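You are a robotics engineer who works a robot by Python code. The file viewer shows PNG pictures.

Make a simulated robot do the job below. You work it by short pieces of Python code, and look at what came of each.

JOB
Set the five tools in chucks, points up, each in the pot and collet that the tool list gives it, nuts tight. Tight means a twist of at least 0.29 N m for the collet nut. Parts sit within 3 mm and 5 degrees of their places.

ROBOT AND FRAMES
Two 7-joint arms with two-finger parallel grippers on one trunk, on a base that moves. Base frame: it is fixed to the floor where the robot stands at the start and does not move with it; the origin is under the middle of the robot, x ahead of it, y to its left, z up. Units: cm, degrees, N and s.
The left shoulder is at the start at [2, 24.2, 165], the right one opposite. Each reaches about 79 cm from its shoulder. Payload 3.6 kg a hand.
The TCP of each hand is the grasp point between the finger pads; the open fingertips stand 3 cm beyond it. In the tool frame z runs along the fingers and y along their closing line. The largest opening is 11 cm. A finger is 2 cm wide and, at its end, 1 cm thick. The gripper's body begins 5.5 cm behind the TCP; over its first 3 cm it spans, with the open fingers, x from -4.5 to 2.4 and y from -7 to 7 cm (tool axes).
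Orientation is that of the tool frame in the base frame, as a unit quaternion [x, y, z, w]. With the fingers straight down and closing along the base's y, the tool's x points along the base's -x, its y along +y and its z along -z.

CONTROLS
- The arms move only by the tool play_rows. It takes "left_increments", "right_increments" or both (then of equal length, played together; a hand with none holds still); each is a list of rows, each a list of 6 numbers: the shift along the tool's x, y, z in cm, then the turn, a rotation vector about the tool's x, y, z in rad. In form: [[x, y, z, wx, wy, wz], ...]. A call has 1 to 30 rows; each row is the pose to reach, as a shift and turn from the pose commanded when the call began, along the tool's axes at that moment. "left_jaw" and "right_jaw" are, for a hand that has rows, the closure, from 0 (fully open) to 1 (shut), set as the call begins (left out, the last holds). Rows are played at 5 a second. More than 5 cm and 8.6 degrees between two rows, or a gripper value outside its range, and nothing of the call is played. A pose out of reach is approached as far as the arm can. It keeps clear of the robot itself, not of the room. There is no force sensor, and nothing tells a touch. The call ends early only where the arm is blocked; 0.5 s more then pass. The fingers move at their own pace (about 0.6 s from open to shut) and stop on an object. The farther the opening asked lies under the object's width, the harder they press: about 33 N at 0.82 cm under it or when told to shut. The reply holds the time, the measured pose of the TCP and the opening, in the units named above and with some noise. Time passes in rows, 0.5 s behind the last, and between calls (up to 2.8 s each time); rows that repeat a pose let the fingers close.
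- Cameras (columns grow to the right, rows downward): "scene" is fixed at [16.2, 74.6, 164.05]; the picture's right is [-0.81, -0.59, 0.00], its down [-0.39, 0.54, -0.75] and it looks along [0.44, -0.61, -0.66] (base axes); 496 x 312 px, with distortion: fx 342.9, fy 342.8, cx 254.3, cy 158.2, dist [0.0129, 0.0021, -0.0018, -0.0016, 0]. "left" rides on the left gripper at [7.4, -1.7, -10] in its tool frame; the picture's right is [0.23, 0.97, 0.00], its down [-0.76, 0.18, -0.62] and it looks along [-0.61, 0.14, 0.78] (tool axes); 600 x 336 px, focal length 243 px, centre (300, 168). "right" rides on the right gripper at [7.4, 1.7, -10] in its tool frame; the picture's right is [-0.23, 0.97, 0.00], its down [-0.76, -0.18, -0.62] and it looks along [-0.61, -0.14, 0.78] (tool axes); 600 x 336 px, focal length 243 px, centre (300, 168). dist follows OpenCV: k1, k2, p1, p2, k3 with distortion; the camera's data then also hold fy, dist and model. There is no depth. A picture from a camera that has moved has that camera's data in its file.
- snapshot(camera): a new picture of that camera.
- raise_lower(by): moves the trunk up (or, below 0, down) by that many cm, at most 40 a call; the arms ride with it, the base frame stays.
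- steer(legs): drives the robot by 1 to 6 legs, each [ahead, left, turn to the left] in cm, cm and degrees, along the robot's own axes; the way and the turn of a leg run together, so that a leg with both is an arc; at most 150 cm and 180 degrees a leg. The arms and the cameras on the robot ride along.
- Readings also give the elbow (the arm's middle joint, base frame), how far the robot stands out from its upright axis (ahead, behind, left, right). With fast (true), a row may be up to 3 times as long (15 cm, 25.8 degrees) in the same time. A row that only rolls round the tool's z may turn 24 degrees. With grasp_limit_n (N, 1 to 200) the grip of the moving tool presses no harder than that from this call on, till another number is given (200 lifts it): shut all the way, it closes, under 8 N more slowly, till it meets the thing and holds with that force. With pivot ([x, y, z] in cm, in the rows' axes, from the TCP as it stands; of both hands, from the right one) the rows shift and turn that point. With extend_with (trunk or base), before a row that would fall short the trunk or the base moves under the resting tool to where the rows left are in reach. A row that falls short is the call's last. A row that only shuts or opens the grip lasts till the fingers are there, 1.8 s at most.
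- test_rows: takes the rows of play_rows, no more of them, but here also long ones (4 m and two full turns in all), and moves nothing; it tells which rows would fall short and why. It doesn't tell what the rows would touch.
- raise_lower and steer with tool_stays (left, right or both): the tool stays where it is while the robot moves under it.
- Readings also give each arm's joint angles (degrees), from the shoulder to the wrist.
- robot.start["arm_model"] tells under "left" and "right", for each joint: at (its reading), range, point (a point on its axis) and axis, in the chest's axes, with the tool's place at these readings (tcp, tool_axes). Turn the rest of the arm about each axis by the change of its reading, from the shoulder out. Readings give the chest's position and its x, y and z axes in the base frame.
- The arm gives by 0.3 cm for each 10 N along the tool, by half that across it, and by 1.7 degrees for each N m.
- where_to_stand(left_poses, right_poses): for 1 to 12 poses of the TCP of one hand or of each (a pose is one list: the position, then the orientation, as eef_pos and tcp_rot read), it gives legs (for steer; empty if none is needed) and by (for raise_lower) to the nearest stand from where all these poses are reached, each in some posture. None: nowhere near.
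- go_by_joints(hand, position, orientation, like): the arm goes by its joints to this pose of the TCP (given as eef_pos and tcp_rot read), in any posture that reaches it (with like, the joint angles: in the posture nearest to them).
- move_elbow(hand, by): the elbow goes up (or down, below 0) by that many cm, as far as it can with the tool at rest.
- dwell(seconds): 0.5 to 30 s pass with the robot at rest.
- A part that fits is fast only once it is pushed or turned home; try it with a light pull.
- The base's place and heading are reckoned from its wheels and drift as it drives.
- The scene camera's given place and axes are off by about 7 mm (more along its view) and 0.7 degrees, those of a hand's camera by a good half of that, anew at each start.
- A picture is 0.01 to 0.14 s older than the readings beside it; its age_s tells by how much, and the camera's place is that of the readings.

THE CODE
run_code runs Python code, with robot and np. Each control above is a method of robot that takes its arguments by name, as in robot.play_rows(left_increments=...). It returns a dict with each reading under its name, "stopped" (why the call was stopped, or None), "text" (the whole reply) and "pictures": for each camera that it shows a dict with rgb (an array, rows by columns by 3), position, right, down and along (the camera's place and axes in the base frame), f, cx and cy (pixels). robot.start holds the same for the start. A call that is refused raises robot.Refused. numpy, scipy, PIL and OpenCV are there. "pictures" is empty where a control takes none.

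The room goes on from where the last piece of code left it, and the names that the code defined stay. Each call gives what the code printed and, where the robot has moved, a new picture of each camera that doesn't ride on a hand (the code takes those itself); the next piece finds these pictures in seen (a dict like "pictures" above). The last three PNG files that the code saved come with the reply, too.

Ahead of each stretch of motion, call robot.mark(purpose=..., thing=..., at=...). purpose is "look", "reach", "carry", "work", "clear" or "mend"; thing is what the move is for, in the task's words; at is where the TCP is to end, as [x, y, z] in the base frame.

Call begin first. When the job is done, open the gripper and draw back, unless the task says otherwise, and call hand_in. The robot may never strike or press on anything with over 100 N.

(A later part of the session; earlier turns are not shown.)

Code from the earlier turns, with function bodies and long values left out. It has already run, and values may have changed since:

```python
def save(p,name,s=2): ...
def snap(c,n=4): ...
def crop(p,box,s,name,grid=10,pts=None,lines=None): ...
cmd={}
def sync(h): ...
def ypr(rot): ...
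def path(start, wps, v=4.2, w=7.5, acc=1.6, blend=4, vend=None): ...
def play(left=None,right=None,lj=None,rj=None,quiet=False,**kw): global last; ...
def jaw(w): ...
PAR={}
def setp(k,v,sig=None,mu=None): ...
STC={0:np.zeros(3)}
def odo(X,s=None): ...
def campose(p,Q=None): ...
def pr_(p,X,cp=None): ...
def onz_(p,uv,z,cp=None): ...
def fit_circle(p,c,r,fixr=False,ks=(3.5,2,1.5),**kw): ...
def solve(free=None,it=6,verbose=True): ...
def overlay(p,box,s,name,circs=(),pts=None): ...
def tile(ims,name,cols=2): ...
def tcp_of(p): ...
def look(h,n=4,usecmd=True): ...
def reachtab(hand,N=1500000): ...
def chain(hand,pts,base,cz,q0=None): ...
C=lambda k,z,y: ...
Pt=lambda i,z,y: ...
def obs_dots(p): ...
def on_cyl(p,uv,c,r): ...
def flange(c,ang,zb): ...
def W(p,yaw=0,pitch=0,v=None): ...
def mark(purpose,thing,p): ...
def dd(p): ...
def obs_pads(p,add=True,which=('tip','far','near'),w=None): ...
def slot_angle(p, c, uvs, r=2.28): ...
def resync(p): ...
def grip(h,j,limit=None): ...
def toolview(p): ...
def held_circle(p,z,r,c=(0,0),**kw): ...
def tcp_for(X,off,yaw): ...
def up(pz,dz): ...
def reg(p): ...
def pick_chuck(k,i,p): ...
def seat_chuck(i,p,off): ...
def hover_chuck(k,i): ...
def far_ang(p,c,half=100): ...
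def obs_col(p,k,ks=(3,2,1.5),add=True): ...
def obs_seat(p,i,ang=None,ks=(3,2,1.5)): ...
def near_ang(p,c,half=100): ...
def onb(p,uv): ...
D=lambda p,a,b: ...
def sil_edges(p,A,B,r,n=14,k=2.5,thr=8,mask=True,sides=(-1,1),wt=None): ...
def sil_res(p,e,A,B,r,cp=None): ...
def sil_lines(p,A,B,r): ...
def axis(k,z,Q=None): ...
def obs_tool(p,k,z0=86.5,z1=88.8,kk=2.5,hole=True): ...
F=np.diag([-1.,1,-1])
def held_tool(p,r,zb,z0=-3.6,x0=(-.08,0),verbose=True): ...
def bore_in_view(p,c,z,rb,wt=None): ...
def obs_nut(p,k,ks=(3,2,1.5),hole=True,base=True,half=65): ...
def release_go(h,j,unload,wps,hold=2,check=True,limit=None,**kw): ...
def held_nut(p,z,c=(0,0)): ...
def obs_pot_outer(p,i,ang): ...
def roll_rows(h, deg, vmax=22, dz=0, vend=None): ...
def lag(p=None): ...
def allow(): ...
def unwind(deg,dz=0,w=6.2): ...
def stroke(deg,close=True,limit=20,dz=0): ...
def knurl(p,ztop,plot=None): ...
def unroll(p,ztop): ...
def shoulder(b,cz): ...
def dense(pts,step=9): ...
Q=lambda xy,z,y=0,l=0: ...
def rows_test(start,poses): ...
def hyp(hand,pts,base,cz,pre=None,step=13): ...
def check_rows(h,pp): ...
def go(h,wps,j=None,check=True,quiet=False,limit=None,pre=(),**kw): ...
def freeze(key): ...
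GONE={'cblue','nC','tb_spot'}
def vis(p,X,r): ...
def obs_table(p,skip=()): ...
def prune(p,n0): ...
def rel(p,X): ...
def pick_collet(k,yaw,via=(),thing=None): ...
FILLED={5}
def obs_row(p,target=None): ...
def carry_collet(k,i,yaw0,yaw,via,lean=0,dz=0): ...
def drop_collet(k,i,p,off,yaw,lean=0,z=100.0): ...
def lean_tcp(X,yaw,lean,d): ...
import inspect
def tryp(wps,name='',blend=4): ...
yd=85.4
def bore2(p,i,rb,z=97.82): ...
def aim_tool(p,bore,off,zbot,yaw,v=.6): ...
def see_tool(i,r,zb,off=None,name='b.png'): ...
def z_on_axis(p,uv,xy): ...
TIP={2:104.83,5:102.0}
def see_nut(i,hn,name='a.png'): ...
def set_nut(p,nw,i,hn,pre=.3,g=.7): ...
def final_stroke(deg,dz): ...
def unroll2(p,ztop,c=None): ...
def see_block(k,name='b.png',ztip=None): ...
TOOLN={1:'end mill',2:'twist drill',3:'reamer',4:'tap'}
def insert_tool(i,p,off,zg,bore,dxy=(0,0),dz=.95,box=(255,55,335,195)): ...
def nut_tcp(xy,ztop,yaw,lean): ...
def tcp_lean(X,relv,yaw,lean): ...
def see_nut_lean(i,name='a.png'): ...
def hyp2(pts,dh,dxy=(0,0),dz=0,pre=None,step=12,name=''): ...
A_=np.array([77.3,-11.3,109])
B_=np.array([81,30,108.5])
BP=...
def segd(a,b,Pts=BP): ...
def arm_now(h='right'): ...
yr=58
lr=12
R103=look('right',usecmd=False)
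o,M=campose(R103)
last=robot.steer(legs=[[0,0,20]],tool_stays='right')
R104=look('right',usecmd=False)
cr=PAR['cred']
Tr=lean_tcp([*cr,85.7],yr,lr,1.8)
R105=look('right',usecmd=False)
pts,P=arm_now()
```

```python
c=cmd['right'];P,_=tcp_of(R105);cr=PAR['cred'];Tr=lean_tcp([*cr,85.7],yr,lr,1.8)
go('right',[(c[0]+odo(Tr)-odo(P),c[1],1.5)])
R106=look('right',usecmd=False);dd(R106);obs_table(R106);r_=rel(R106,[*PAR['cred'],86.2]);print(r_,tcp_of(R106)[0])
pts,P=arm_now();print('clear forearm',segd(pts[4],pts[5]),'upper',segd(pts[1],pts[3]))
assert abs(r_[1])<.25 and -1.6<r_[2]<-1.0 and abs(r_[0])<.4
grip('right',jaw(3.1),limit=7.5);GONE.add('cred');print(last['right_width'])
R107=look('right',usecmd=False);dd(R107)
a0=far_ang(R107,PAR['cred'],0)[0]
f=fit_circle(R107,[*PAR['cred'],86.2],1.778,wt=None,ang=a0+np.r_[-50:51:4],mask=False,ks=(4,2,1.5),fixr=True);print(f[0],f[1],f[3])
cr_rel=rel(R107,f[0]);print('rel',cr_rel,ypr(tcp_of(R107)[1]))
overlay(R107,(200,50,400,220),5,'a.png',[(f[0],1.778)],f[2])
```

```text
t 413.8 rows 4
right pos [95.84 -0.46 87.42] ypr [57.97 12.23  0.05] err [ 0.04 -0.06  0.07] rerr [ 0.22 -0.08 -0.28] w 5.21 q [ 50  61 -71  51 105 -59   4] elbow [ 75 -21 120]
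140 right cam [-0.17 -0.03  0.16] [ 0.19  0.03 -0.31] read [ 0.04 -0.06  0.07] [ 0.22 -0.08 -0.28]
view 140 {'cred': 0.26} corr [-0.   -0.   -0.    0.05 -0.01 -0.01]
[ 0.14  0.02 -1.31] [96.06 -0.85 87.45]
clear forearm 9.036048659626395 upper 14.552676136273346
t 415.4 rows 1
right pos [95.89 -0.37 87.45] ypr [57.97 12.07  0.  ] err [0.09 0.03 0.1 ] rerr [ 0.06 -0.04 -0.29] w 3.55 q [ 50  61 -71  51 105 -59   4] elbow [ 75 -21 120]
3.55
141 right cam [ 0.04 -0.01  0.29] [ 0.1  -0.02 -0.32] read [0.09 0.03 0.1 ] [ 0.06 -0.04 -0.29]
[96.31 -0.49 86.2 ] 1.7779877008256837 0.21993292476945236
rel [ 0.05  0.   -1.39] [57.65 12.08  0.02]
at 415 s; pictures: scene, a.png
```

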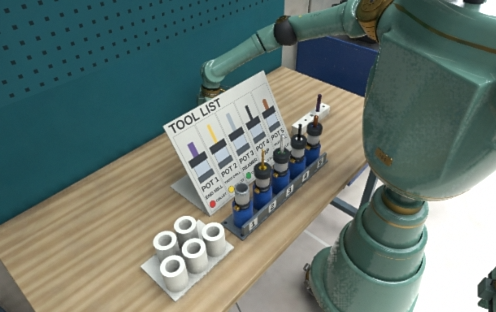

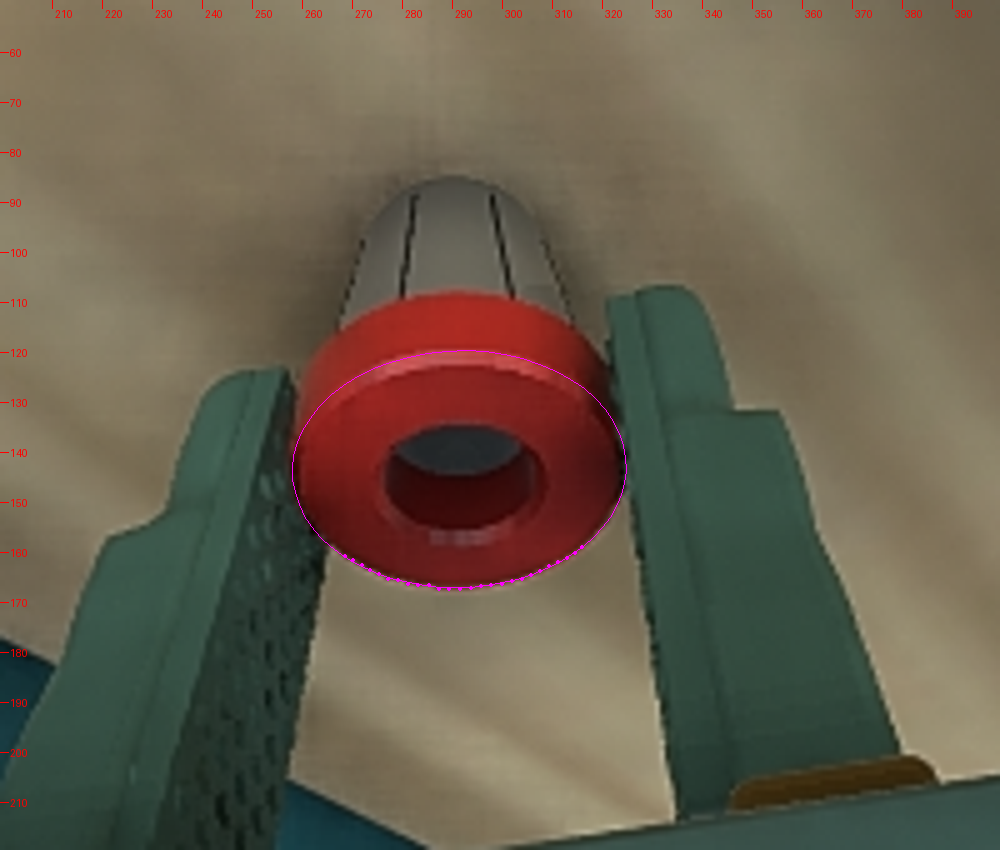

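```python
s1=PAR['s_1'];y1=58;lr=12.08
T=tcp_lean([*s1,98.8],cr_rel,y1,lr);print(T)
c=cmd['right']
wps=[(c[0]+[0,0,5],c[1],2.5),W([93,2,110],y1,lr),W([86,8,119],y1,lr),W([71,18,118],y1,lr),W([T[0],T[1],110],y1,lr),W([T[0],T[1],103.7],y1,lr,v=1.5)]
pp=path(c,wps,blend=[2.5,6,6,6,3]);check_rows('right',pp)
cb=[x[0]+[0,0,-5.5] for x in pp];print(len(pp),'collet bottom to list',min(np.linalg.norm(BP-b,axis=1).min() for b in cb),'to drill tip',min(np.linalg.norm(b-[56.1,18.5,104.8]) for b in cb))
assert min(np.linalg.norm(BP-b,axis=1).min() for b in cb)>3.4
mark('carry','red collet',W(T)[0])
play(right=pp)
R108=look('right',usecmd=False);dd(R108)
P,Rm=tcp_of(R108);cw=P+Rm.apply(F@cr_rel);print('collet top world',cw,'seat',PAR['s_1'])
overlay(R108,(0,0,600,336),2,'a.png',[(cw,1.778),([*PAR['s_1'],PAR['sz'][0]],PAR['chri'][0]),([*PAR['pot1'],90.2],PAR['potro'][0])])
pts,P=arm_now();print(pts.round(1),'clear forearm',segd(pts[4],pts[5]))
```

```text
[ 56.59  26.8  100.15]
25 collet bottom to list 4.694956489997948 to drill tip 7.539283824650986
t 420.8 rows 25
right pos [ 56.15  27.06 103.64] ypr [57.97 12.07  0.  ] err [-0.02  0.09 -0.06] rerr [-0.    0.01 -0.33] w 3.51 q [  76   27  -83   94   96 -104  102] elbow [ 69  -1 123]
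142 right cam [ 0.01  0.17 -0.03] [ 0.12  0.18 -0.35] read [-0.02  0.09 -0.06] [-0.    0.01 -0.33]
collet top world [ 56.76  27.21 102.31] seat [56.77 27.08]
[[ 39.5 -16.5 131. ]
 [ 45.5 -19.8 131. ]
 [ 53.1 -14.9 128.6]
 [ 69.2  -1.  122.9]
 [ 65.9   8.1 122.1]
 [ 54.2  23.9 122.2]
 [ 54.9  24.8 116.9]] clear forearm 18.68861295034426
at 421 s; pictures: scene, a.png
```

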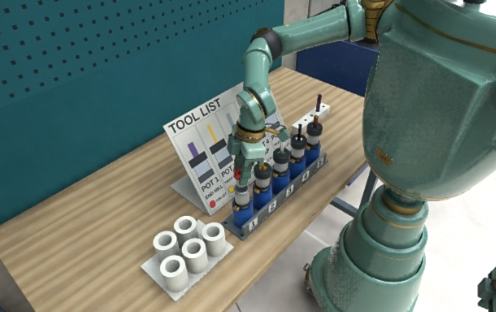

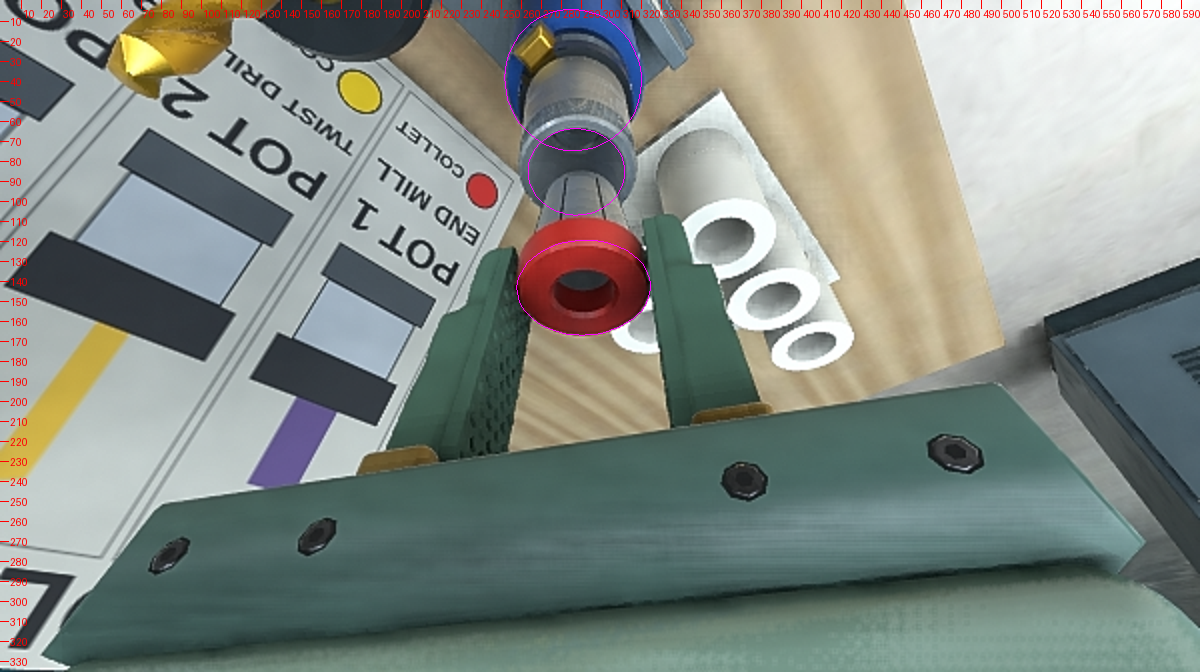

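```python
obs_row(R108,1);solve(['s3']+['v%d'%p['id'] for p in (R104,R105,R106,R108)],verbose=False);print(PAR['s3'],PAR['v%d'%R108['id']])
P,Rm=tcp_of(R108);cw=P+Rm.apply(F@cr_rel);print('collet top world',cw,'seat',PAR['s_1'])
for z in (103.7,100.15):
    print(z,'drill tip in tool frame',Rm.inv().apply(np.array([56.11,18.51,104.83])-np.r_[P[:2],z]))
print(pr_(R108,np.array([56.11,18.51,104.83])))
overlay(R108,(220,0,360,180),5,'a.png',[(cw,1.778),([*PAR['s_1'],PAR['sz'][0]],PAR['chri'][0])])
p=snap('scene');crop(p,(210,90,330,230),7,'b.png')
```

```text
view 142 {'dred': 0.21, 'dyel': 0.05, 's_1': 0.23} corr [-0.    0.01  0.    0.05 -0.03  0.01]
[ 0.24 -0.   -0.31] [-0.    0.01 -0.    0.02 -0.02  0.01]
collet top world [ 56.82  27.18 102.32] seat [56.77 27.08]
103.7 drill tip in tool frame [ 6.97 -4.03 -2.65]
100.15 drill tip in tool frame [ 6.22 -4.03 -6.13]
[[65.36 38.69]]
at 421 s; pictures: a.png, b.png
```

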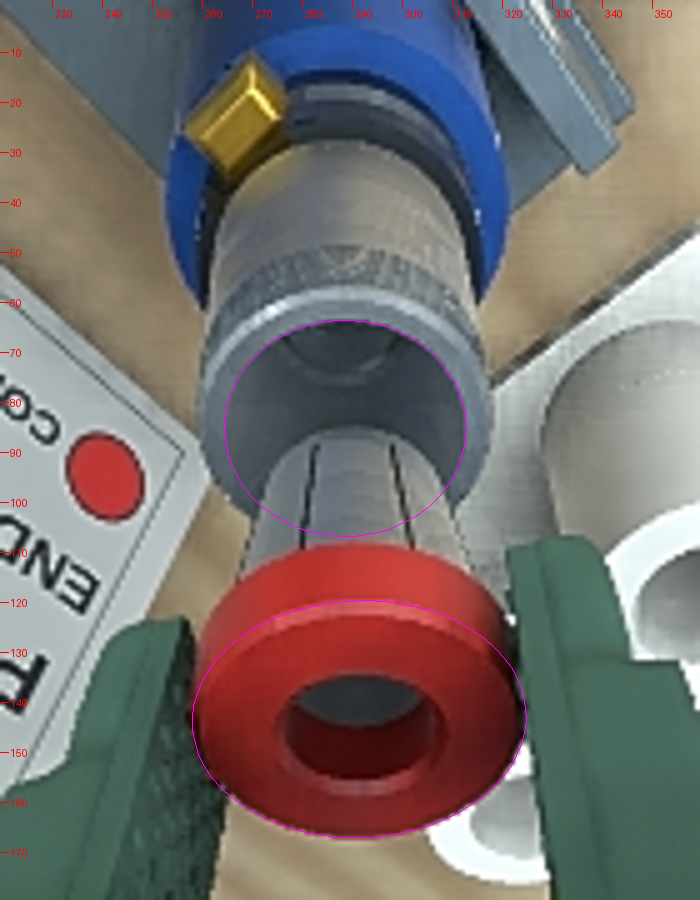

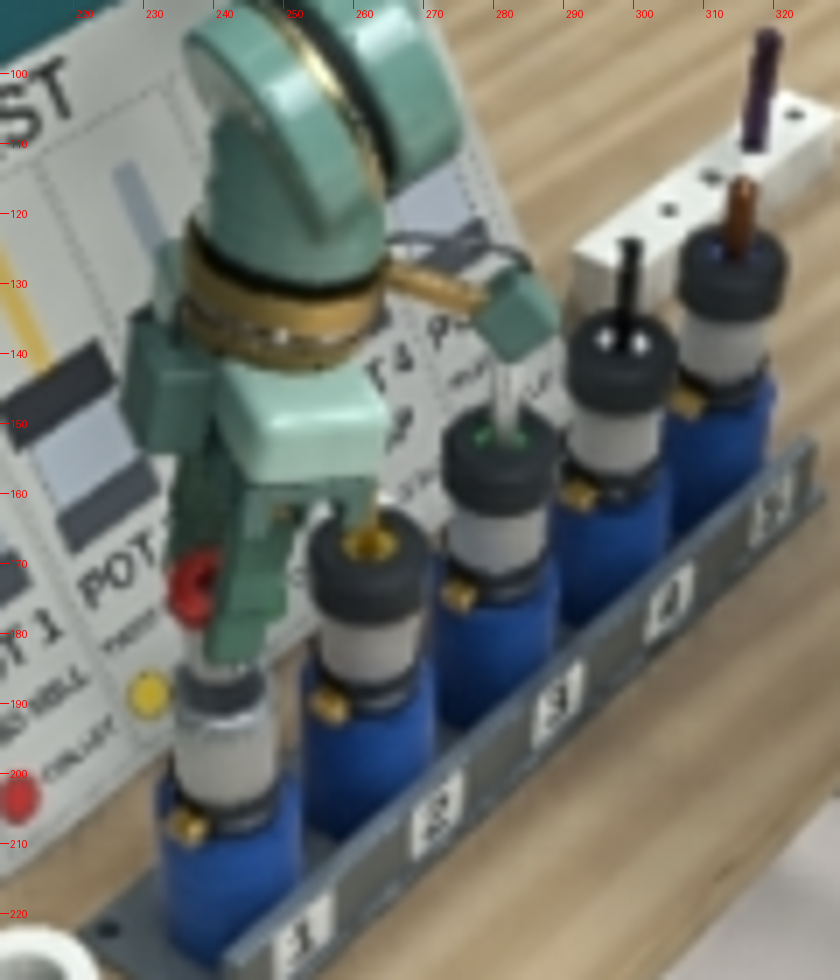

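```python
c=cmd['right'];d=odo(np.r_[PAR['s_1'],98.78])-odo(cw)
go('right',[(c[0]+d+[0,0,2],c[1],1.3),(c[0]+d,c[1],1)],blend=.6)
mark('clear','red collet',cmd['right'][0])
grip('right',jaw(4.4),limit=200);FILLED.add(1)
R109=look('right',usecmd=False);obs_row(R109);s1=PAR['s_1']
a0=far_ang(R109,s1,0)[0]
f=fit_circle(R109,[*s1,97.72],1.778,wt=None,ang=a0+np.r_[-70:71:4],mask=False,ks=(4,2,1.5));print('seated collet',f[0],f[1],f[3],'chuck',s1)
overlay(R109,(220,50,370,200),6,'b.png',[([*s1,97.72],1.778)],f[2])
m=axis('mill',92);c=cmd['right']
for zz,xx in ((113,72),(115,73),(116,74)):
    wps=[up(c,9)+(3,),W([66,10,zz],70,4),W([xx,-10,zz],80),W([xx+1,-26,105],yd),W([m[0],m[1],101.5],yd),W([m[0],m[1],92.3],yd,v=2)]
    tryp(wps,(zz,xx),blend=[3,6,6,4,2])
```

```text
t 421.9 rows 4
right pos [ 56.29  27.16 100.14] ypr [57.97 12.07  0.  ] err [ 0.17  0.29 -0.02] rerr [-0.    0.01 -0.33] w 3.51 q [  73   26  -83   91   91 -100   99] elbow [ 69  -1 121]
t 422.7 rows 1
right pos [ 56.29  27.19 100.13] ypr [57.97 12.07  0.  ] err [ 0.17  0.32 -0.03] rerr [-0.    0.01 -0.33] w 4.41 q [  73   26  -83   91   91 -100   99] elbow [ 69  -1 121]
view 143 {'dred': 0.13} corr [ 0.01 -0.    0.   -0.    0.03  0.01]
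seated collet [56.77 27.1  97.72] 1.7878979298233066 0.13933419931515462 chuck [56.77 27.08]
(113, 72) ok 26
(115, 73) ok 27
(116, 74) ok 27
at 423 s; pictures: scene, b.png
```

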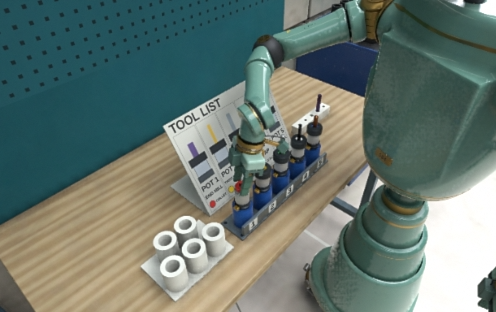

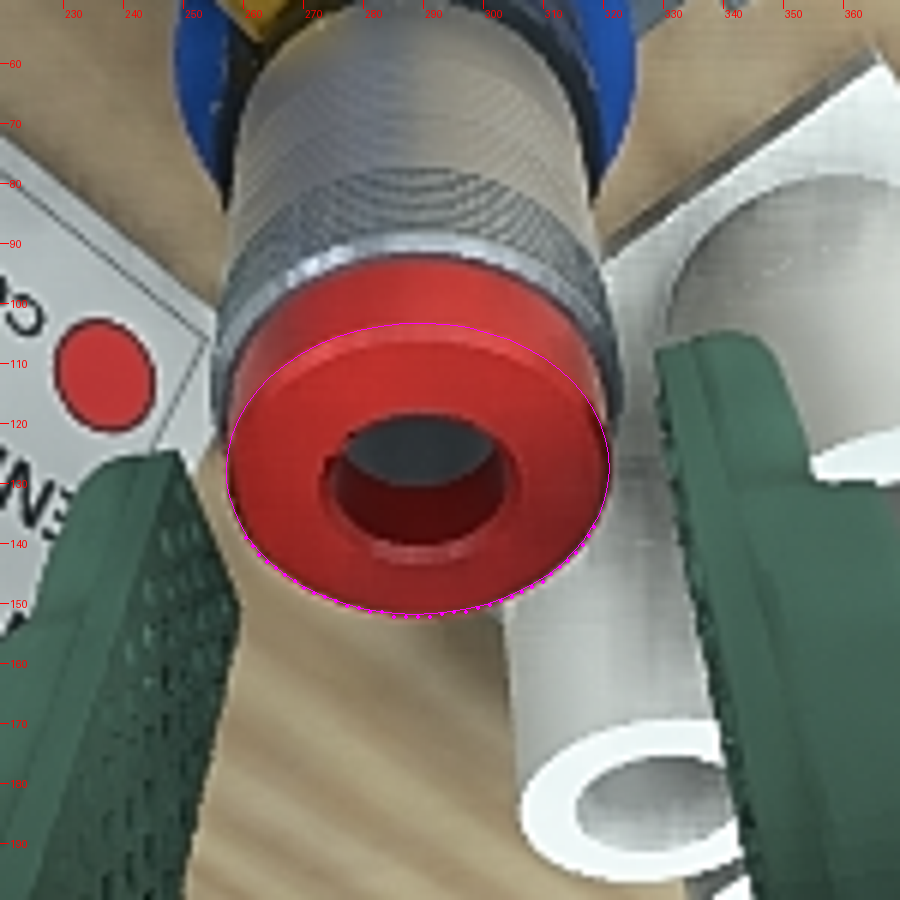

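```python
mark('reach','end mill',W([m[0],m[1],92.3])[0])
wps=[up(c,9.5)+(3,),W([66,10,114],70,4),W([72.5,-10,114],80),W([73,-26,105],yd),W([m[0],m[1],101.5],yd),W([m[0],m[1],97.6],yd,v=2)]
pp=path(c,wps,blend=[3,6,6,4,1.8]);check_rows('right',pp)
tips=np.array([[*PAR['s_%d'%i],TIP[i]] for i in (2,3,4,5)])
fp=np.array([x[0]+x[1].apply([0,s*3.2,3]) for x in pp for s in (-1,1)])
print('list',min(np.linalg.norm(BP-b,axis=1).min() for b in fp),'tips',min(np.linalg.norm(tips-b,axis=1).min() for b in fp))
play(right=pp)
R110=see_block('mill',ztip=92.9);save(R110,'a.png')
```

```text
list 2.7635208413018852 tips 5.266380989854781
t 427.8 rows 24
right pos [ 65.41 -32.58  97.46] ypr [85.54  0.08  0.08] err [ 0.12 -0.09 -0.14] rerr [ 0.08  0.08 -0.16] w 4.41 q [  73  140 -124  137   77  -54   -8] elbow [ 54 -49 137]
144 right cam [-0.04 -0.14  0.01] [ 0.1  -0.02 -0.18] read [ 0.12 -0.09 -0.14] [ 0.08  0.08 -0.16]
view 144 {'sil': 0.23, 'tb_mill': 0.22} corr [ 0.02  0.01  0.   -0.05  0.11  0.02]
[ 65.43 -32.73] [-0.04  0.05] [0.78] [ 0.   -0.01 -4.55] [ -0.02  -0.02 -11.55] tcp [ 65.42 -32.73  97.55]
at 428 s; pictures: scene, b.png, a.png
```

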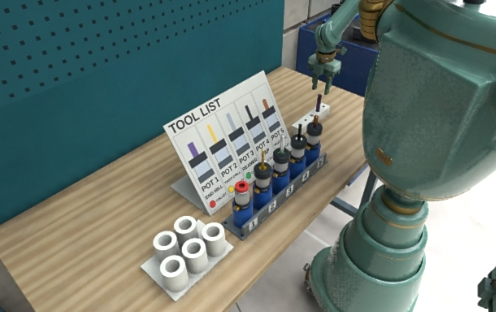

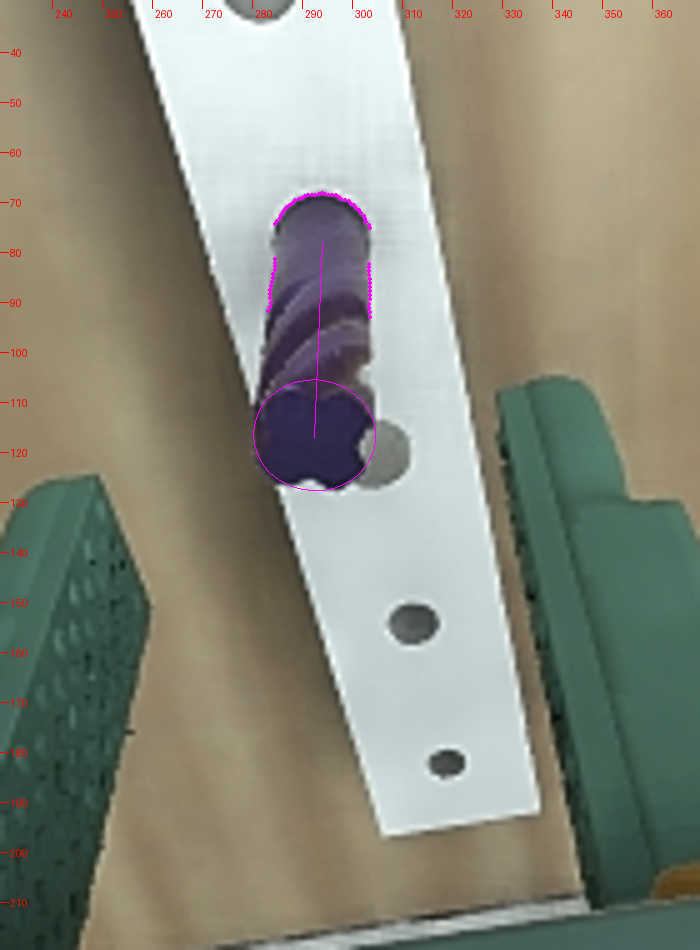

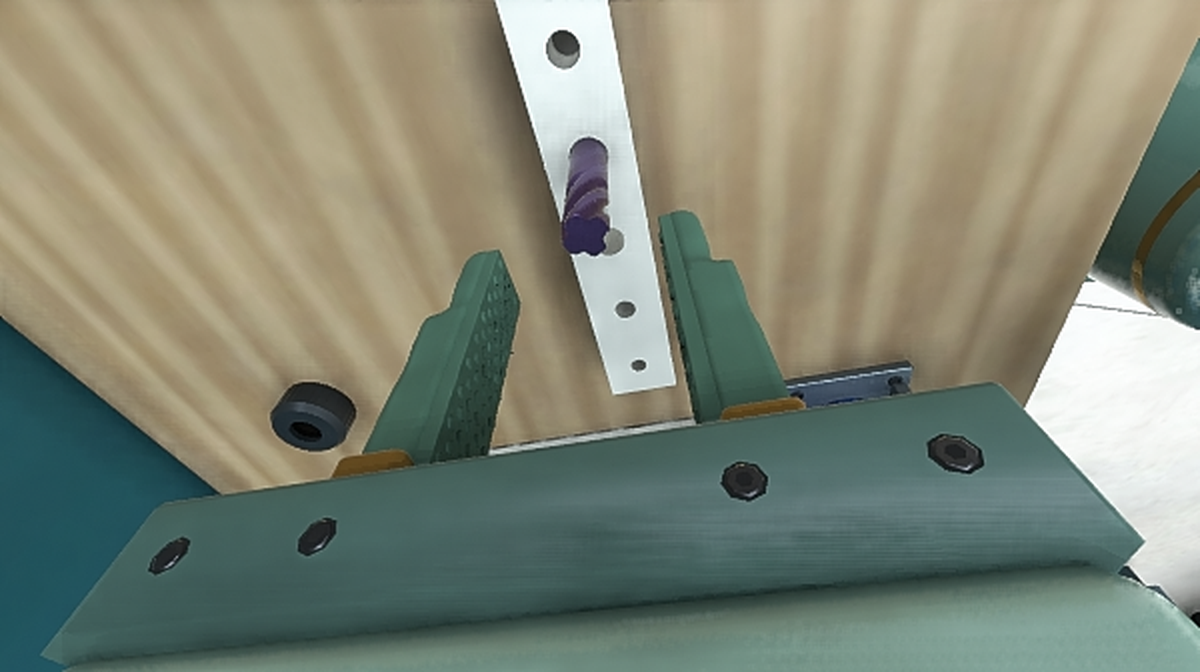

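```python
c=cmd['right'];P,_=tcp_of(R110);d=axis('mill',92)
dl=odo(np.array([d[0],d[1],92.35]))-odo(P)
go('right',[(c[0]+dl,c[1],1.5)],j=jaw(2.8),limit=200)
R111=see_block('mill',ztip=92.9)
zg=tcp_of(R111)[0][2];zb=82.7-zg;zh=97.82+1.2-zb;c=cmd['right']
for y1 in (60,85):
    wps=[up(c,5.5)+(2.2,),W([73,-27,106],yd),W([72.5,-11,119],80),W([66,10,117],(80+y1)/2),W([*s1,114],y1),W([*s1,zh],y1,v=1.5),W([*s1,101.8],y1,v=1.5)]
    tryp(wps,y1,blend=[2,5,6,6,2.5,0])
    pp=path(c,wps,blend=[2,5,6,6,2.5,0]);bb=np.array([x[0]+[0,0,zb] for x in pp])
    print('bottom to list',min(np.linalg.norm(BP-b,axis=1).min() for b in bb),'tips',min(np.linalg.norm(tips-b,axis=1).min() for b in bb))
```

```text
t 429.2 rows 5
right pos [ 65.31 -32.38  92.33] ypr [85.54  0.08 -0.08] err [ 0.01  0.1  -0.07] rerr [ 0.08 -0.08 -0.16] w 2.81 q [  75  130 -135  130   63  -45    1] elbow [ 59 -48 135]
145 right cam [ 0.02  0.04 -0.13] [ 0.2  -0.04 -0.31] read [ 0.01  0.1  -0.07] [ 0.08 -0.08 -0.16]
view 145 {'sil': 0.41, 'tb_mill': 0.16} corr [ 0.    0.01 -0.   -0.04  0.04 -0.  ]
[ 65.43 -32.73] [-0.04  0.05] [0.78] [-0.12 -0.02  0.7 ] [-0.14 -0.02 -6.3 ] tcp [ 65.41 -32.6   92.3 ]
60  row 20, 21, 22, 23, 24, 25, 26, 27, 28, 29, 30 (row 20: joint 1, 2 at its end (1 is at the shoulder); short by 3.2 cm and 2.0 degrees; anothe
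bottom to list 4.004364256750666 tips 4.491557379151795
85  row 20, 21, 22, 23, 24, 25, 26, 27, 28, 29, 30 (row 20: joint 1, 2 at its end (1 is at the shoulder); short by 3.2 cm and 0.0 degrees; anothe
bottom to list 4.004364256750666 tips 4.491557379151795
at 429 s; pictures: scene, b.png
```

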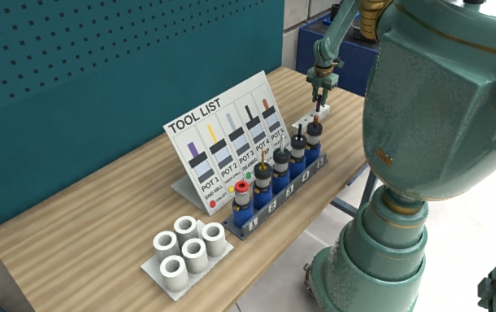

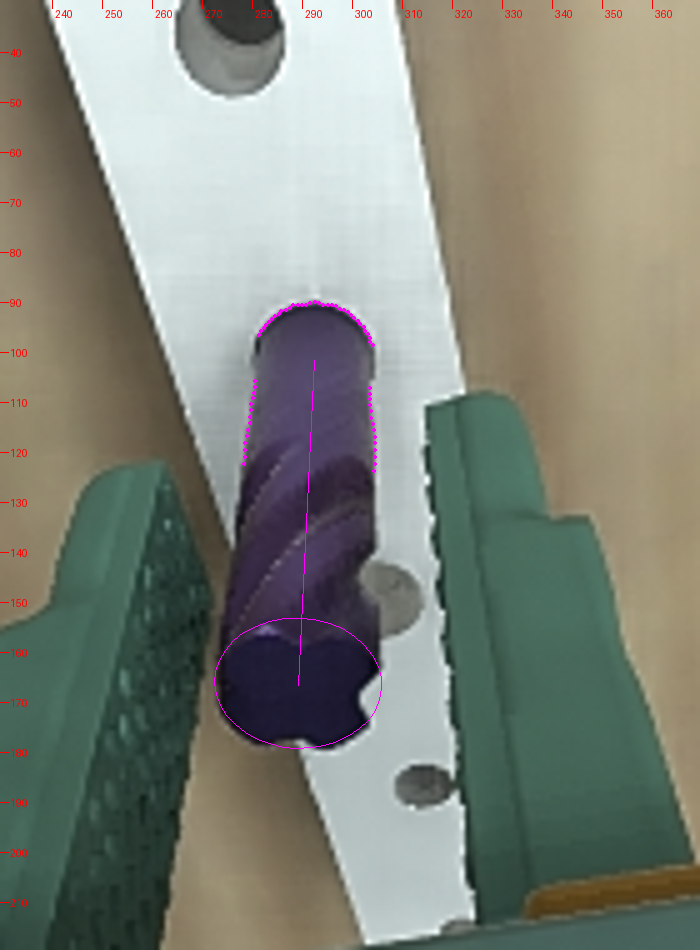

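```python
def cand(via,y1,name,bl=None):
    wps=[up(c,5.5)+(2.2,)]+via+[W([*s1,zh+4],y1),W([*s1,zh],y1,v=1.5),W([*s1,101.8],y1,v=1.5)]
    bl=bl or [2]+[6]*len(via)+[2,0]
    pp=path(c,wps,blend=bl);bb=np.array([x[0]+[0,0,zb] for x in pp])
    cl=(round(min(np.linalg.norm(BP-b,axis=1).min() for b in bb),1),round(min(np.linalg.norm(tips-b,axis=1).min() for b in bb),1))
    tryp(wps,(name,cl),blend=bl);return wps,bl
cand([W([73,-28,102],yd),W([70,-12,112],80),W([65,8,113],75)],70,'low')
cand([W([74,-28,100],yd),W([69,-12,110],80),W([63,8,112],75)],70,'lower')
cand([W([80,-30,103],yd),W([80,-12,123],80),W([68,14,121],75)],70,'wide')
cand([W([85,-30,103],yd),W([85,-8,123],80),W([70,16,123],75)],70,'wider')
cand([W([73,-27,106],110),W([72.5,-11,117],140),W([66,10,116],140)],140,'yaw140')
cand([W([73,-27,106],60),W([72.5,-11,117],30),W([66,10,116],30)],40,'yaw30')
```

```text
('low', (np.float64(3.4), np.float64(4.3))) ok 29
('lower', (np.float64(3.4), np.float64(3.9))) ok 29
('wide', (np.float64(3.8), np.float64(6.0)))  row 21, 22, 23, 24, 25, 26, 27, 28, 29, 30 (row 21: joint 1, 2 at its end (1 is at the shoulder); short by 0.4 cm and 0.0 degrees; another po
('wider', (np.float64(4.6), np.float64(7.3))) ok 35
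('yaw140', (np.float64(3.2), np.float64(4.5))) ok 30
('yaw30', (np.float64(3.2), np.float64(4.5)))  row 21, 22, 23, 24, 25, 26, 27, 28, 29, 30 (row 21: joint 1, 2 at its end (1 is at the shoulder); short by 3.4 cm and 2.0 degrees; another po
at 429 s; pictures: scene
```

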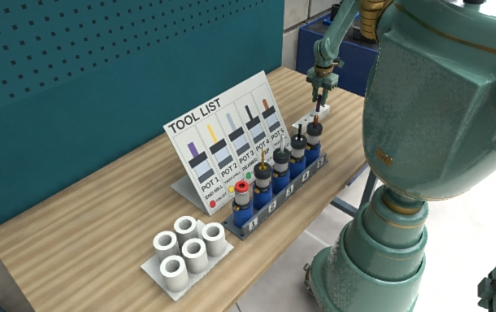

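```python
TS=np.vstack([np.c_[np.tile(PAR['s_%d'%i],(12,1)),np.linspace(98,TIP[i],12)] for i in (2,3,4,5)])
def cand2(via,y1,name,dz=0):
    wps=[up(c,5.5)+(2.2,)]+via+[W([*s1,zh+3],y1),W([*s1,zh],y1,v=1.3)]
    bl=[2]+[5]*len(via)+[1.5]
    pp=path(c,wps,blend=bl);pd=dense(pp,1.)
    cl=(round(min(segd(x[0]+[0,0,zb],x[0]) for x in pd),1),round(min(segd(x[0]+[0,0,zb],x[0],TS) for x in pd),1))
    tryp(wps+[W([*s1,101.8],y1,v=2)],(name,cl),blend=bl+[0]);return wps,bl
for dz in (-1,0,1,2.5):
    for y1 in (85,110):
        cand2([W([73,-29,101+dz],yd+5),W([69,-12,111+dz],110),W([64,18,112+dz],y1)],y1,(dz,y1))
```

```text
((-1, 85), (np.float64(3.0), np.float64(5.6))) ok 28
((-1, 110), (np.float64(3.0), np.float64(5.6))) ok 28
((0, 85), (np.float64(3.5), np.float64(5.6))) ok 28
((0, 110), (np.float64(3.5), np.float64(5.6))) ok 28
((1, 85), (np.float64(3.9), np.float64(5.6))) ok 28
((1, 110), (np.float64(3.9), np.float64(5.6))) ok 28
((2.5, 85), (np.float64(4.6), np.float64(5.7))) ok 28
((2.5, 110), (np.float64(4.6), np.float64(5.7))) ok 28
at 429 s; pictures: scene
```

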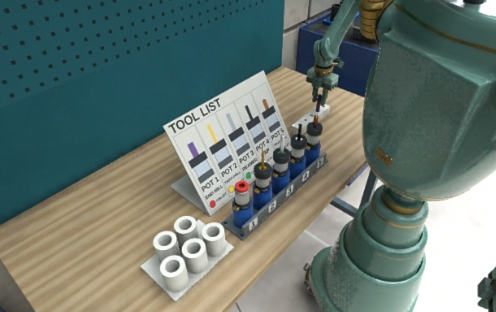

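```python
grip('right',jaw(0.95),limit=22);GONE.add('tb_mill')
print(last['right_width']);assert 1.3<last['right_width']<1.7
Rg=look('right',usecmd=False);zg=tcp_of(Rg)[0][2];zb=82.7-zg;zh=97.82+1.2-zb;print(zg,zb,rel(Rg,axis('mill',82.7)))
c=cmd['right'];y1=100
wps,bl=cand2([W([73,-29,102],yd+5),W([69,-12,112],108),W([64,18,113],y1)],y1,'go')
mark('carry','end mill',W([*s1,zg+9.77])[0])
go('right',wps,blend=bl)
R112,h,fb,fo,bw=see_tool(1,.785,zb);save(R112,'a.png')
```

```text
t 430.0 rows 1
right pos [ 65.32 -32.38  92.35] ypr [85.54  0.08 -0.08] err [ 0.02  0.1  -0.05] rerr [ 0.08 -0.08 -0.16] w 1.55 q [  75  130 -135  130   63  -45    2] elbow [ 59 -48 135]
1.55
92.31744164534565 -9.61744164534565 [-0.11  0.03 -9.62]
('go', (np.float64(3.9), np.float64(5.6))) ok 28
t 435.3 rows 24
right pos [ 56.26  27.21 108.65] ypr [100.39   0.06  -0.25] err [-0.05 -0.05  0.01] rerr [ 0.1  -0.23  0.08] w 1.55 q [  70   20  -60   84  116 -137   68] elbow [ 66   1 120]
147 right cam [-0.03  0.01  0.05] [ 0.11 -0.16  0.01] read [-0.05 -0.05  0.01] [ 0.1  -0.23  0.08]
view 147 {'dred': 0.54} corr [ 0.02 -0.02  0.01  0.05  0.07  0.04]
held tool bottom [-0.17  0.01 -9.62] tilt [ 0.11 -0.07] r 0.762 n 45 19 rms 0.47
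tcp [ 56.78  27.13 108.7 ] bottom [56.83 26.98 99.09] seat [56.77 27.08] | outer (array([56.73, 27.01, 97.72]), np.float64(1.831)) | bore (array([56.71, 27.1 , 97.82]), np.float64(0.942), 32, 0.19)
at 435 s; pictures: scene, b.png, a.png
```

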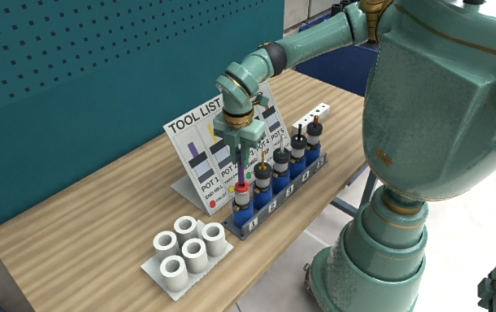

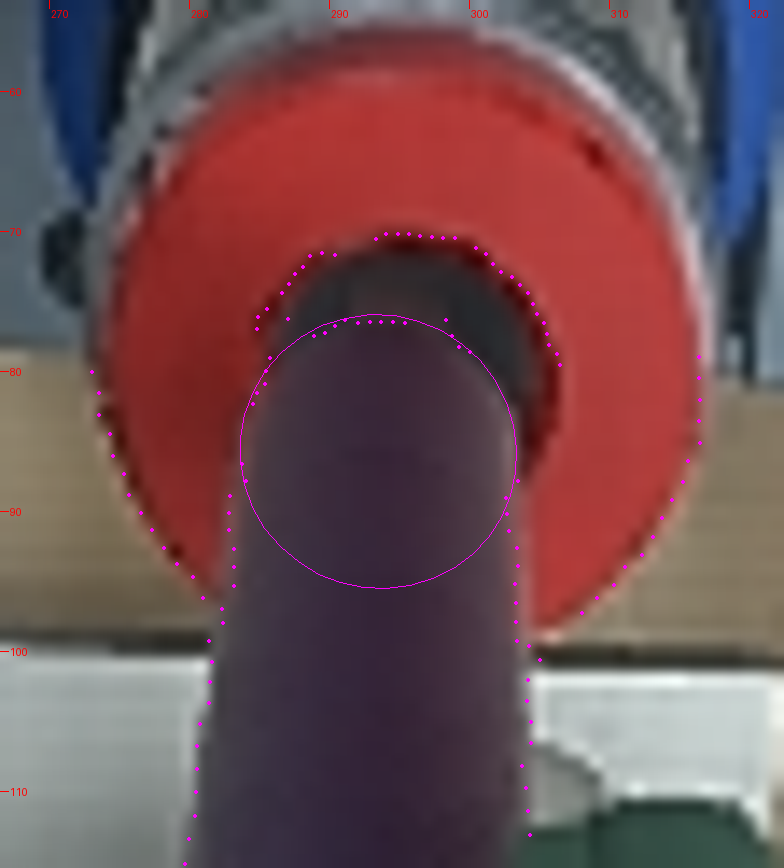

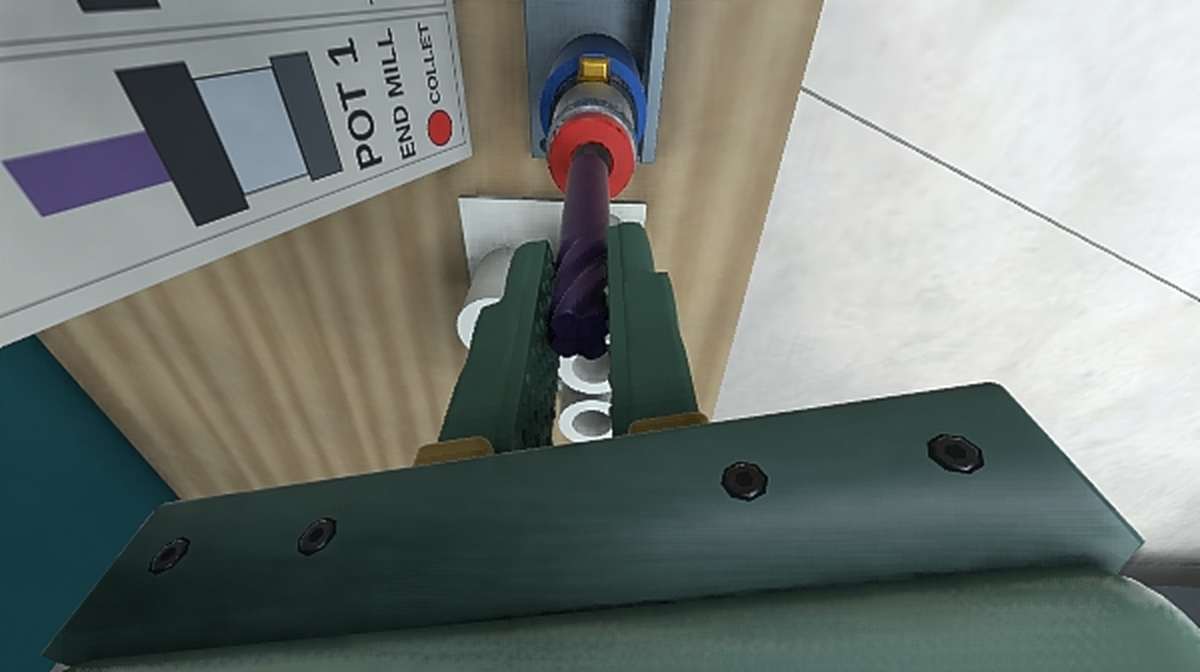

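```python
offm=np.array([-0.13,0.01,zb]);P,Rm=tcp_of(R112);bw=P+Rm.apply(F@offm)
c=cmd['right'];dl=odo(np.array([56.725,27.08,98.15]))-odo(bw);print(bw,dl)
go('right',[(c[0]+dl,c[1],.6)],check=False)
R113,h,fb,fo,bw=see_tool(1,.785,zb,offm)
```

```text
[56.82 27.02 99.09] [-0.1   0.06 -0.94]
t 436.2 rows 2
right pos [ 56.34  27.43 107.51] ypr [100.3   -0.01  -0.16] err [ 0.13  0.11 -0.19] rerr [ 0.01 -0.16 -0.01] w 1.55 q [  68   18  -58   83  114 -138   67] elbow [ 66   1 119]
148 right cam [-0.05  0.06 -0.14] [ 0.07 -0.29  0.01] read [ 0.13  0.11 -0.19] [ 0.01 -0.16 -0.01]
view 148 {'dred': 0.36} corr [ 0.02  0.    0.01 -0.01  0.07  0.01]
held tool bottom [-0.46  0.04 -9.62] tilt [ 3.38 -0.26] r 0.768 n 45 23 rms 0.57
tcp [ 56.7   27.29 107.55] bottom [56.75 27.17 97.93] seat [56.77 27.08] | outer (array([56.81, 27.08, 97.72]), np.float64(1.778)) | bore (array([56.79, 27.05, 97.82]), np.float64(0.93), 38, 0.17)
at 436 s; pictures: scene, b.png
```

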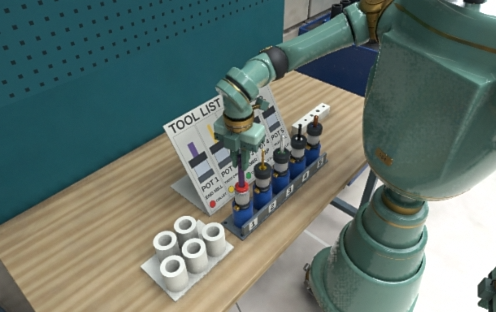

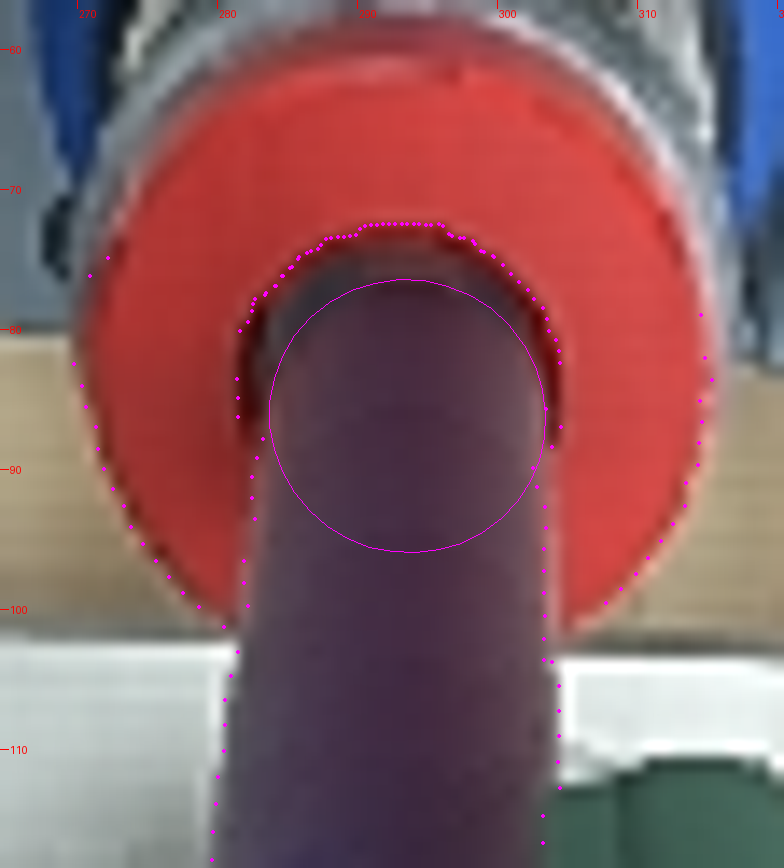

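```python
def insert_tool2(i,p,off,zg,bore,dxy=(0,0),dz=.7,box=(255,55,335,195)):
    c=cmd['right'];e0=(p['camtcp'][0]-p['cmd'][0])[2]
    D=np.array([dxy[0],dxy[1],0.])
    play(right=[(c[0]+D,c[1]),(c[0]+D+[0,0,-dz*.45],c[1]),(c[0]+D+[0,0,-dz],c[1])])
    q=look('right',usecmd=False);dd(q);obs_row(q)
    P,Rm=tcp_of(q);bw=P+Rm.apply(F@off);e1=(q['camtcp'][0]-q['cmd'][0])[2];print('tcp',P,'bottom',bw,'z err change',round(e1-e0,2))
    a=crop(q,box,6,None)
    if e1-e0>.25 or bw[2]>97.5: a.save('b.png');print('held up?');return q
    c=cmd['right'];yaw=ypr(Rm)[0]
    T=tcp_for([*bore,zg+9.77-0.35],np.array([off[0],off[1],0]),yaw)
    tgt=(c[0]+(odo(T)-odo(P))*np.array([.6,.6,1]),c[1])
    mark('work',TOOLN[i],tgt[0])
    go('right',[(tgt[0]+[0,0,.8],c[1],1.0),(tgt[0],c[1],.5)],check=False,blend=.3)
    q2=look('right',usecmd=False);dd(q2);obs_row(q2)
    P,Rm=tcp_of(q2);print('tcp',P,'expected z',zg+9.77)
    tile([crop(p,box,6,None),a,crop(q2,box,6,None)],'b.png',3);return q2
R114=insert_tool2(1,R113,offm,zg,(56.77,27.07),dxy=(0.03,-0.13),dz=.7)
```

```text
t 437.6 rows 3
right pos [ 56.37  27.29 106.9 ] ypr [100.46   0.29  -0.35] err [ 0.13  0.1  -0.1 ] rerr [ 0.35 -0.29  0.16] w 1.55 q [  67   19  -58   84  113 -137   66] elbow [ 66   1 119]
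149 right cam [-0.01 -0.09  0.18] [ 0.38 -0.32 -0.03] read [ 0.13  0.1  -0.1 ] [ 0.35 -0.29  0.16]
view 149 {'dred': 0.38} corr [ 0.01  0.02  0.   -0.07  0.02 -0.02]
tcp [ 56.69  27.04 107.03] bottom [56.75 26.97 97.41] z err change 0.32
held up?
at 438 s; pictures: scene, b.png
```

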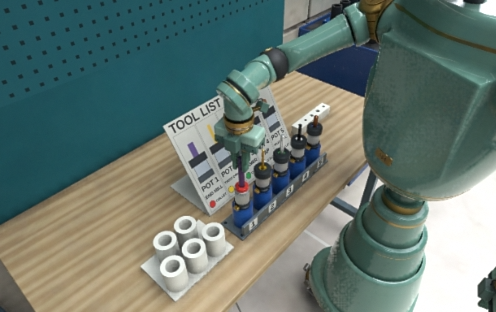

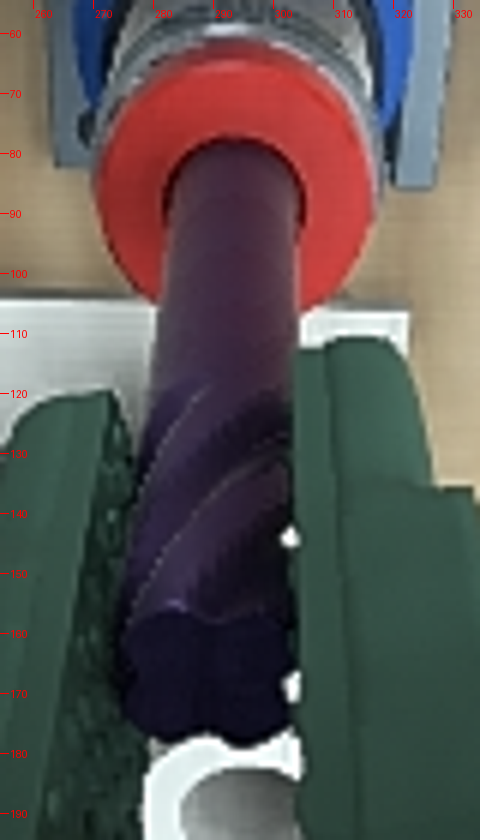

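```python
P,Rm=tcp_of(R114);c=cmd['right']
T=tcp_for([56.77,27.07,zg+9.77-0.35],np.array([offm[0],offm[1],0]),ypr(Rm)[0])
tgt=(c[0]+(odo(T)-odo(P))*np.array([.6,.6,1])+[0,0,.1],c[1])
mark('work','end mill',tgt[0])
go('right',[(tgt[0]+[0,0,.8],c[1],1.0),(tgt[0],c[1],.5)],check=False,blend=.3)
R115=look('right',usecmd=False);dd(R115);obs_row(R115)
P,Rm=tcp_of(R115);print('tcp',P,'expected z',zg+9.77)
box=(255,55,335,195);tile([crop(R113,box,6,None),crop(R114,box,6,None),crop(R115,box,6,None)],'b.png',3)
```

```text
t 439.3 rows 7
right pos [ 56.3   27.34 102.21] ypr [100.39   0.06  -0.25] err [0.02 0.05 0.4 ] rerr [ 0.1  -0.23  0.08] w 1.55 q [  61   17  -57   81  102 -131   58] elbow [ 65   0 116]
150 right cam [-0.09 -0.1   0.44] [ 0.04 -0.33 -0.02] read [0.02 0.05 0.4 ] [ 0.1  -0.23  0.08]
view 150 {'dred': 0.38} corr [ 0.02  0.01  0.01 -0.06  0.07  0.  ]
tcp [ 56.65  27.15 102.23] expected z 102.08744164534565
at 439 s; pictures: scene, b.png
```

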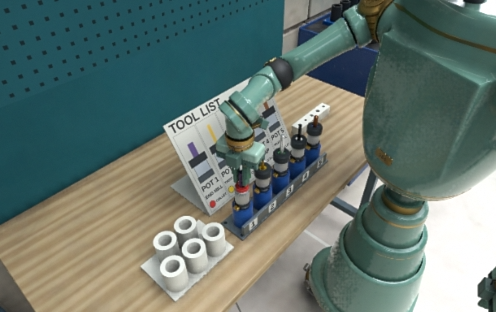

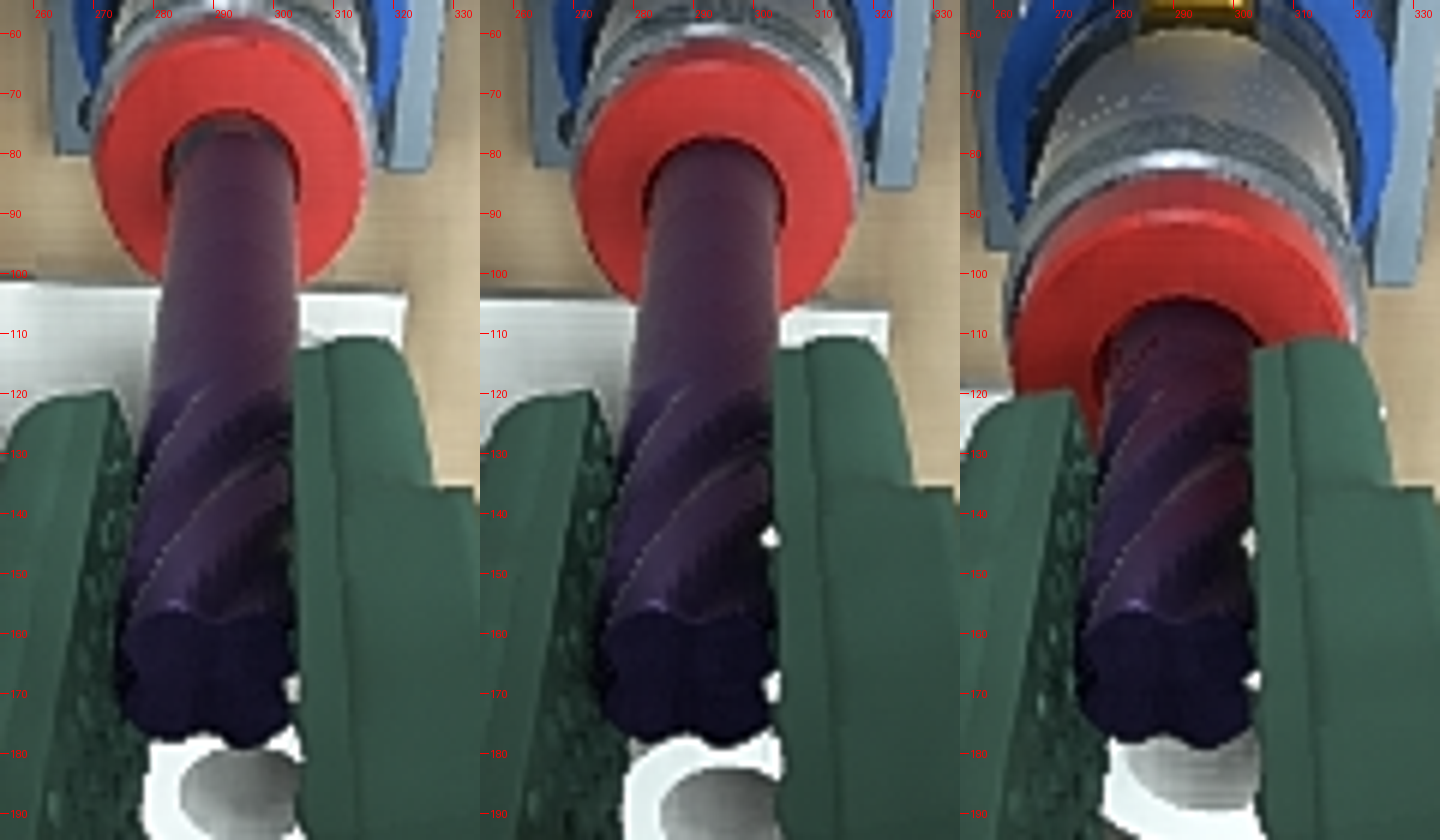

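```python
TIP[1]=102.7
yn=150;c=cmd['right'];n=PAR['nE']
unl=(c[0]+[0,0,.35],c[1])
wps=[up(unl,7.5)+(2.8,),W([69,10,116.5],115),W([85,-14,116],135),W([*n,99],yn),W([*n,90],yn,v=2.2)]
pp=[unl]*2+path(unl,wps,blend=[2.5,6,5,4]);check_rows('right',pp)
fp=np.array([x[0]+x[1].apply([0,s*4.3,3]) for x in dense(pp,1.) for s in (-1,1)])
cl=min(np.linalg.norm(BP-b,axis=1).min() for b in fp);ct=min(np.linalg.norm(tips-b,axis=1).min() for b in fp);print(len(pp),'list',cl,'tips',ct)
assert cl>3 and ct>3
mark('clear','end mill',c[0]+[0,0,7])
mark('reach','nut',W([*n,85.55])[0])
play(right=pp,rj=jaw(6.6),grasp_limit_n=200)
R116=look('right',usecmd=False);dd(R116);obs_table(R116);print(PAR['nE'],rel(R116,[*PAR['nE'],84.56]))
pts,P=arm_now();print('clear forearm',segd(pts[4],pts[5]),'upper',segd(pts[1],pts[3]))
overlay(R116,(0,0,600,336),2,'a.png',[([*PAR['nE'],84.56],1.08),([*PAR['nE'],82.08],2.5)])
```

```text
28 list 4.136575134315294 tips 4.563836572085862
t 445.3 rows 28
right pos [ 90.44 -19.92  89.86] ypr [150.45  -0.08  -0.14] err [-0.05 -0.12 -0.14] rerr [ 0.08 -0.14  0.15] w 6.61 q [ 47  90 -89  79 115 -53 -90] elbow [ 74 -33 129]
151 right cam [-0.05 -0.13  0.02] [ 0.06 -0.18  0.11] read [-0.05 -0.12 -0.14] [ 0.08 -0.14  0.15]
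view 151 {'nE': 0.26} corr [ 0.   -0.01 -0.    0.16  0.03 -0.02]
[ 90.69 -20.17] [ 0.15 -0.01 -5.35]
clear forearm 15.630976023552801 upper 29.167736726375793
at 445 s; pictures: scene, a.png
```

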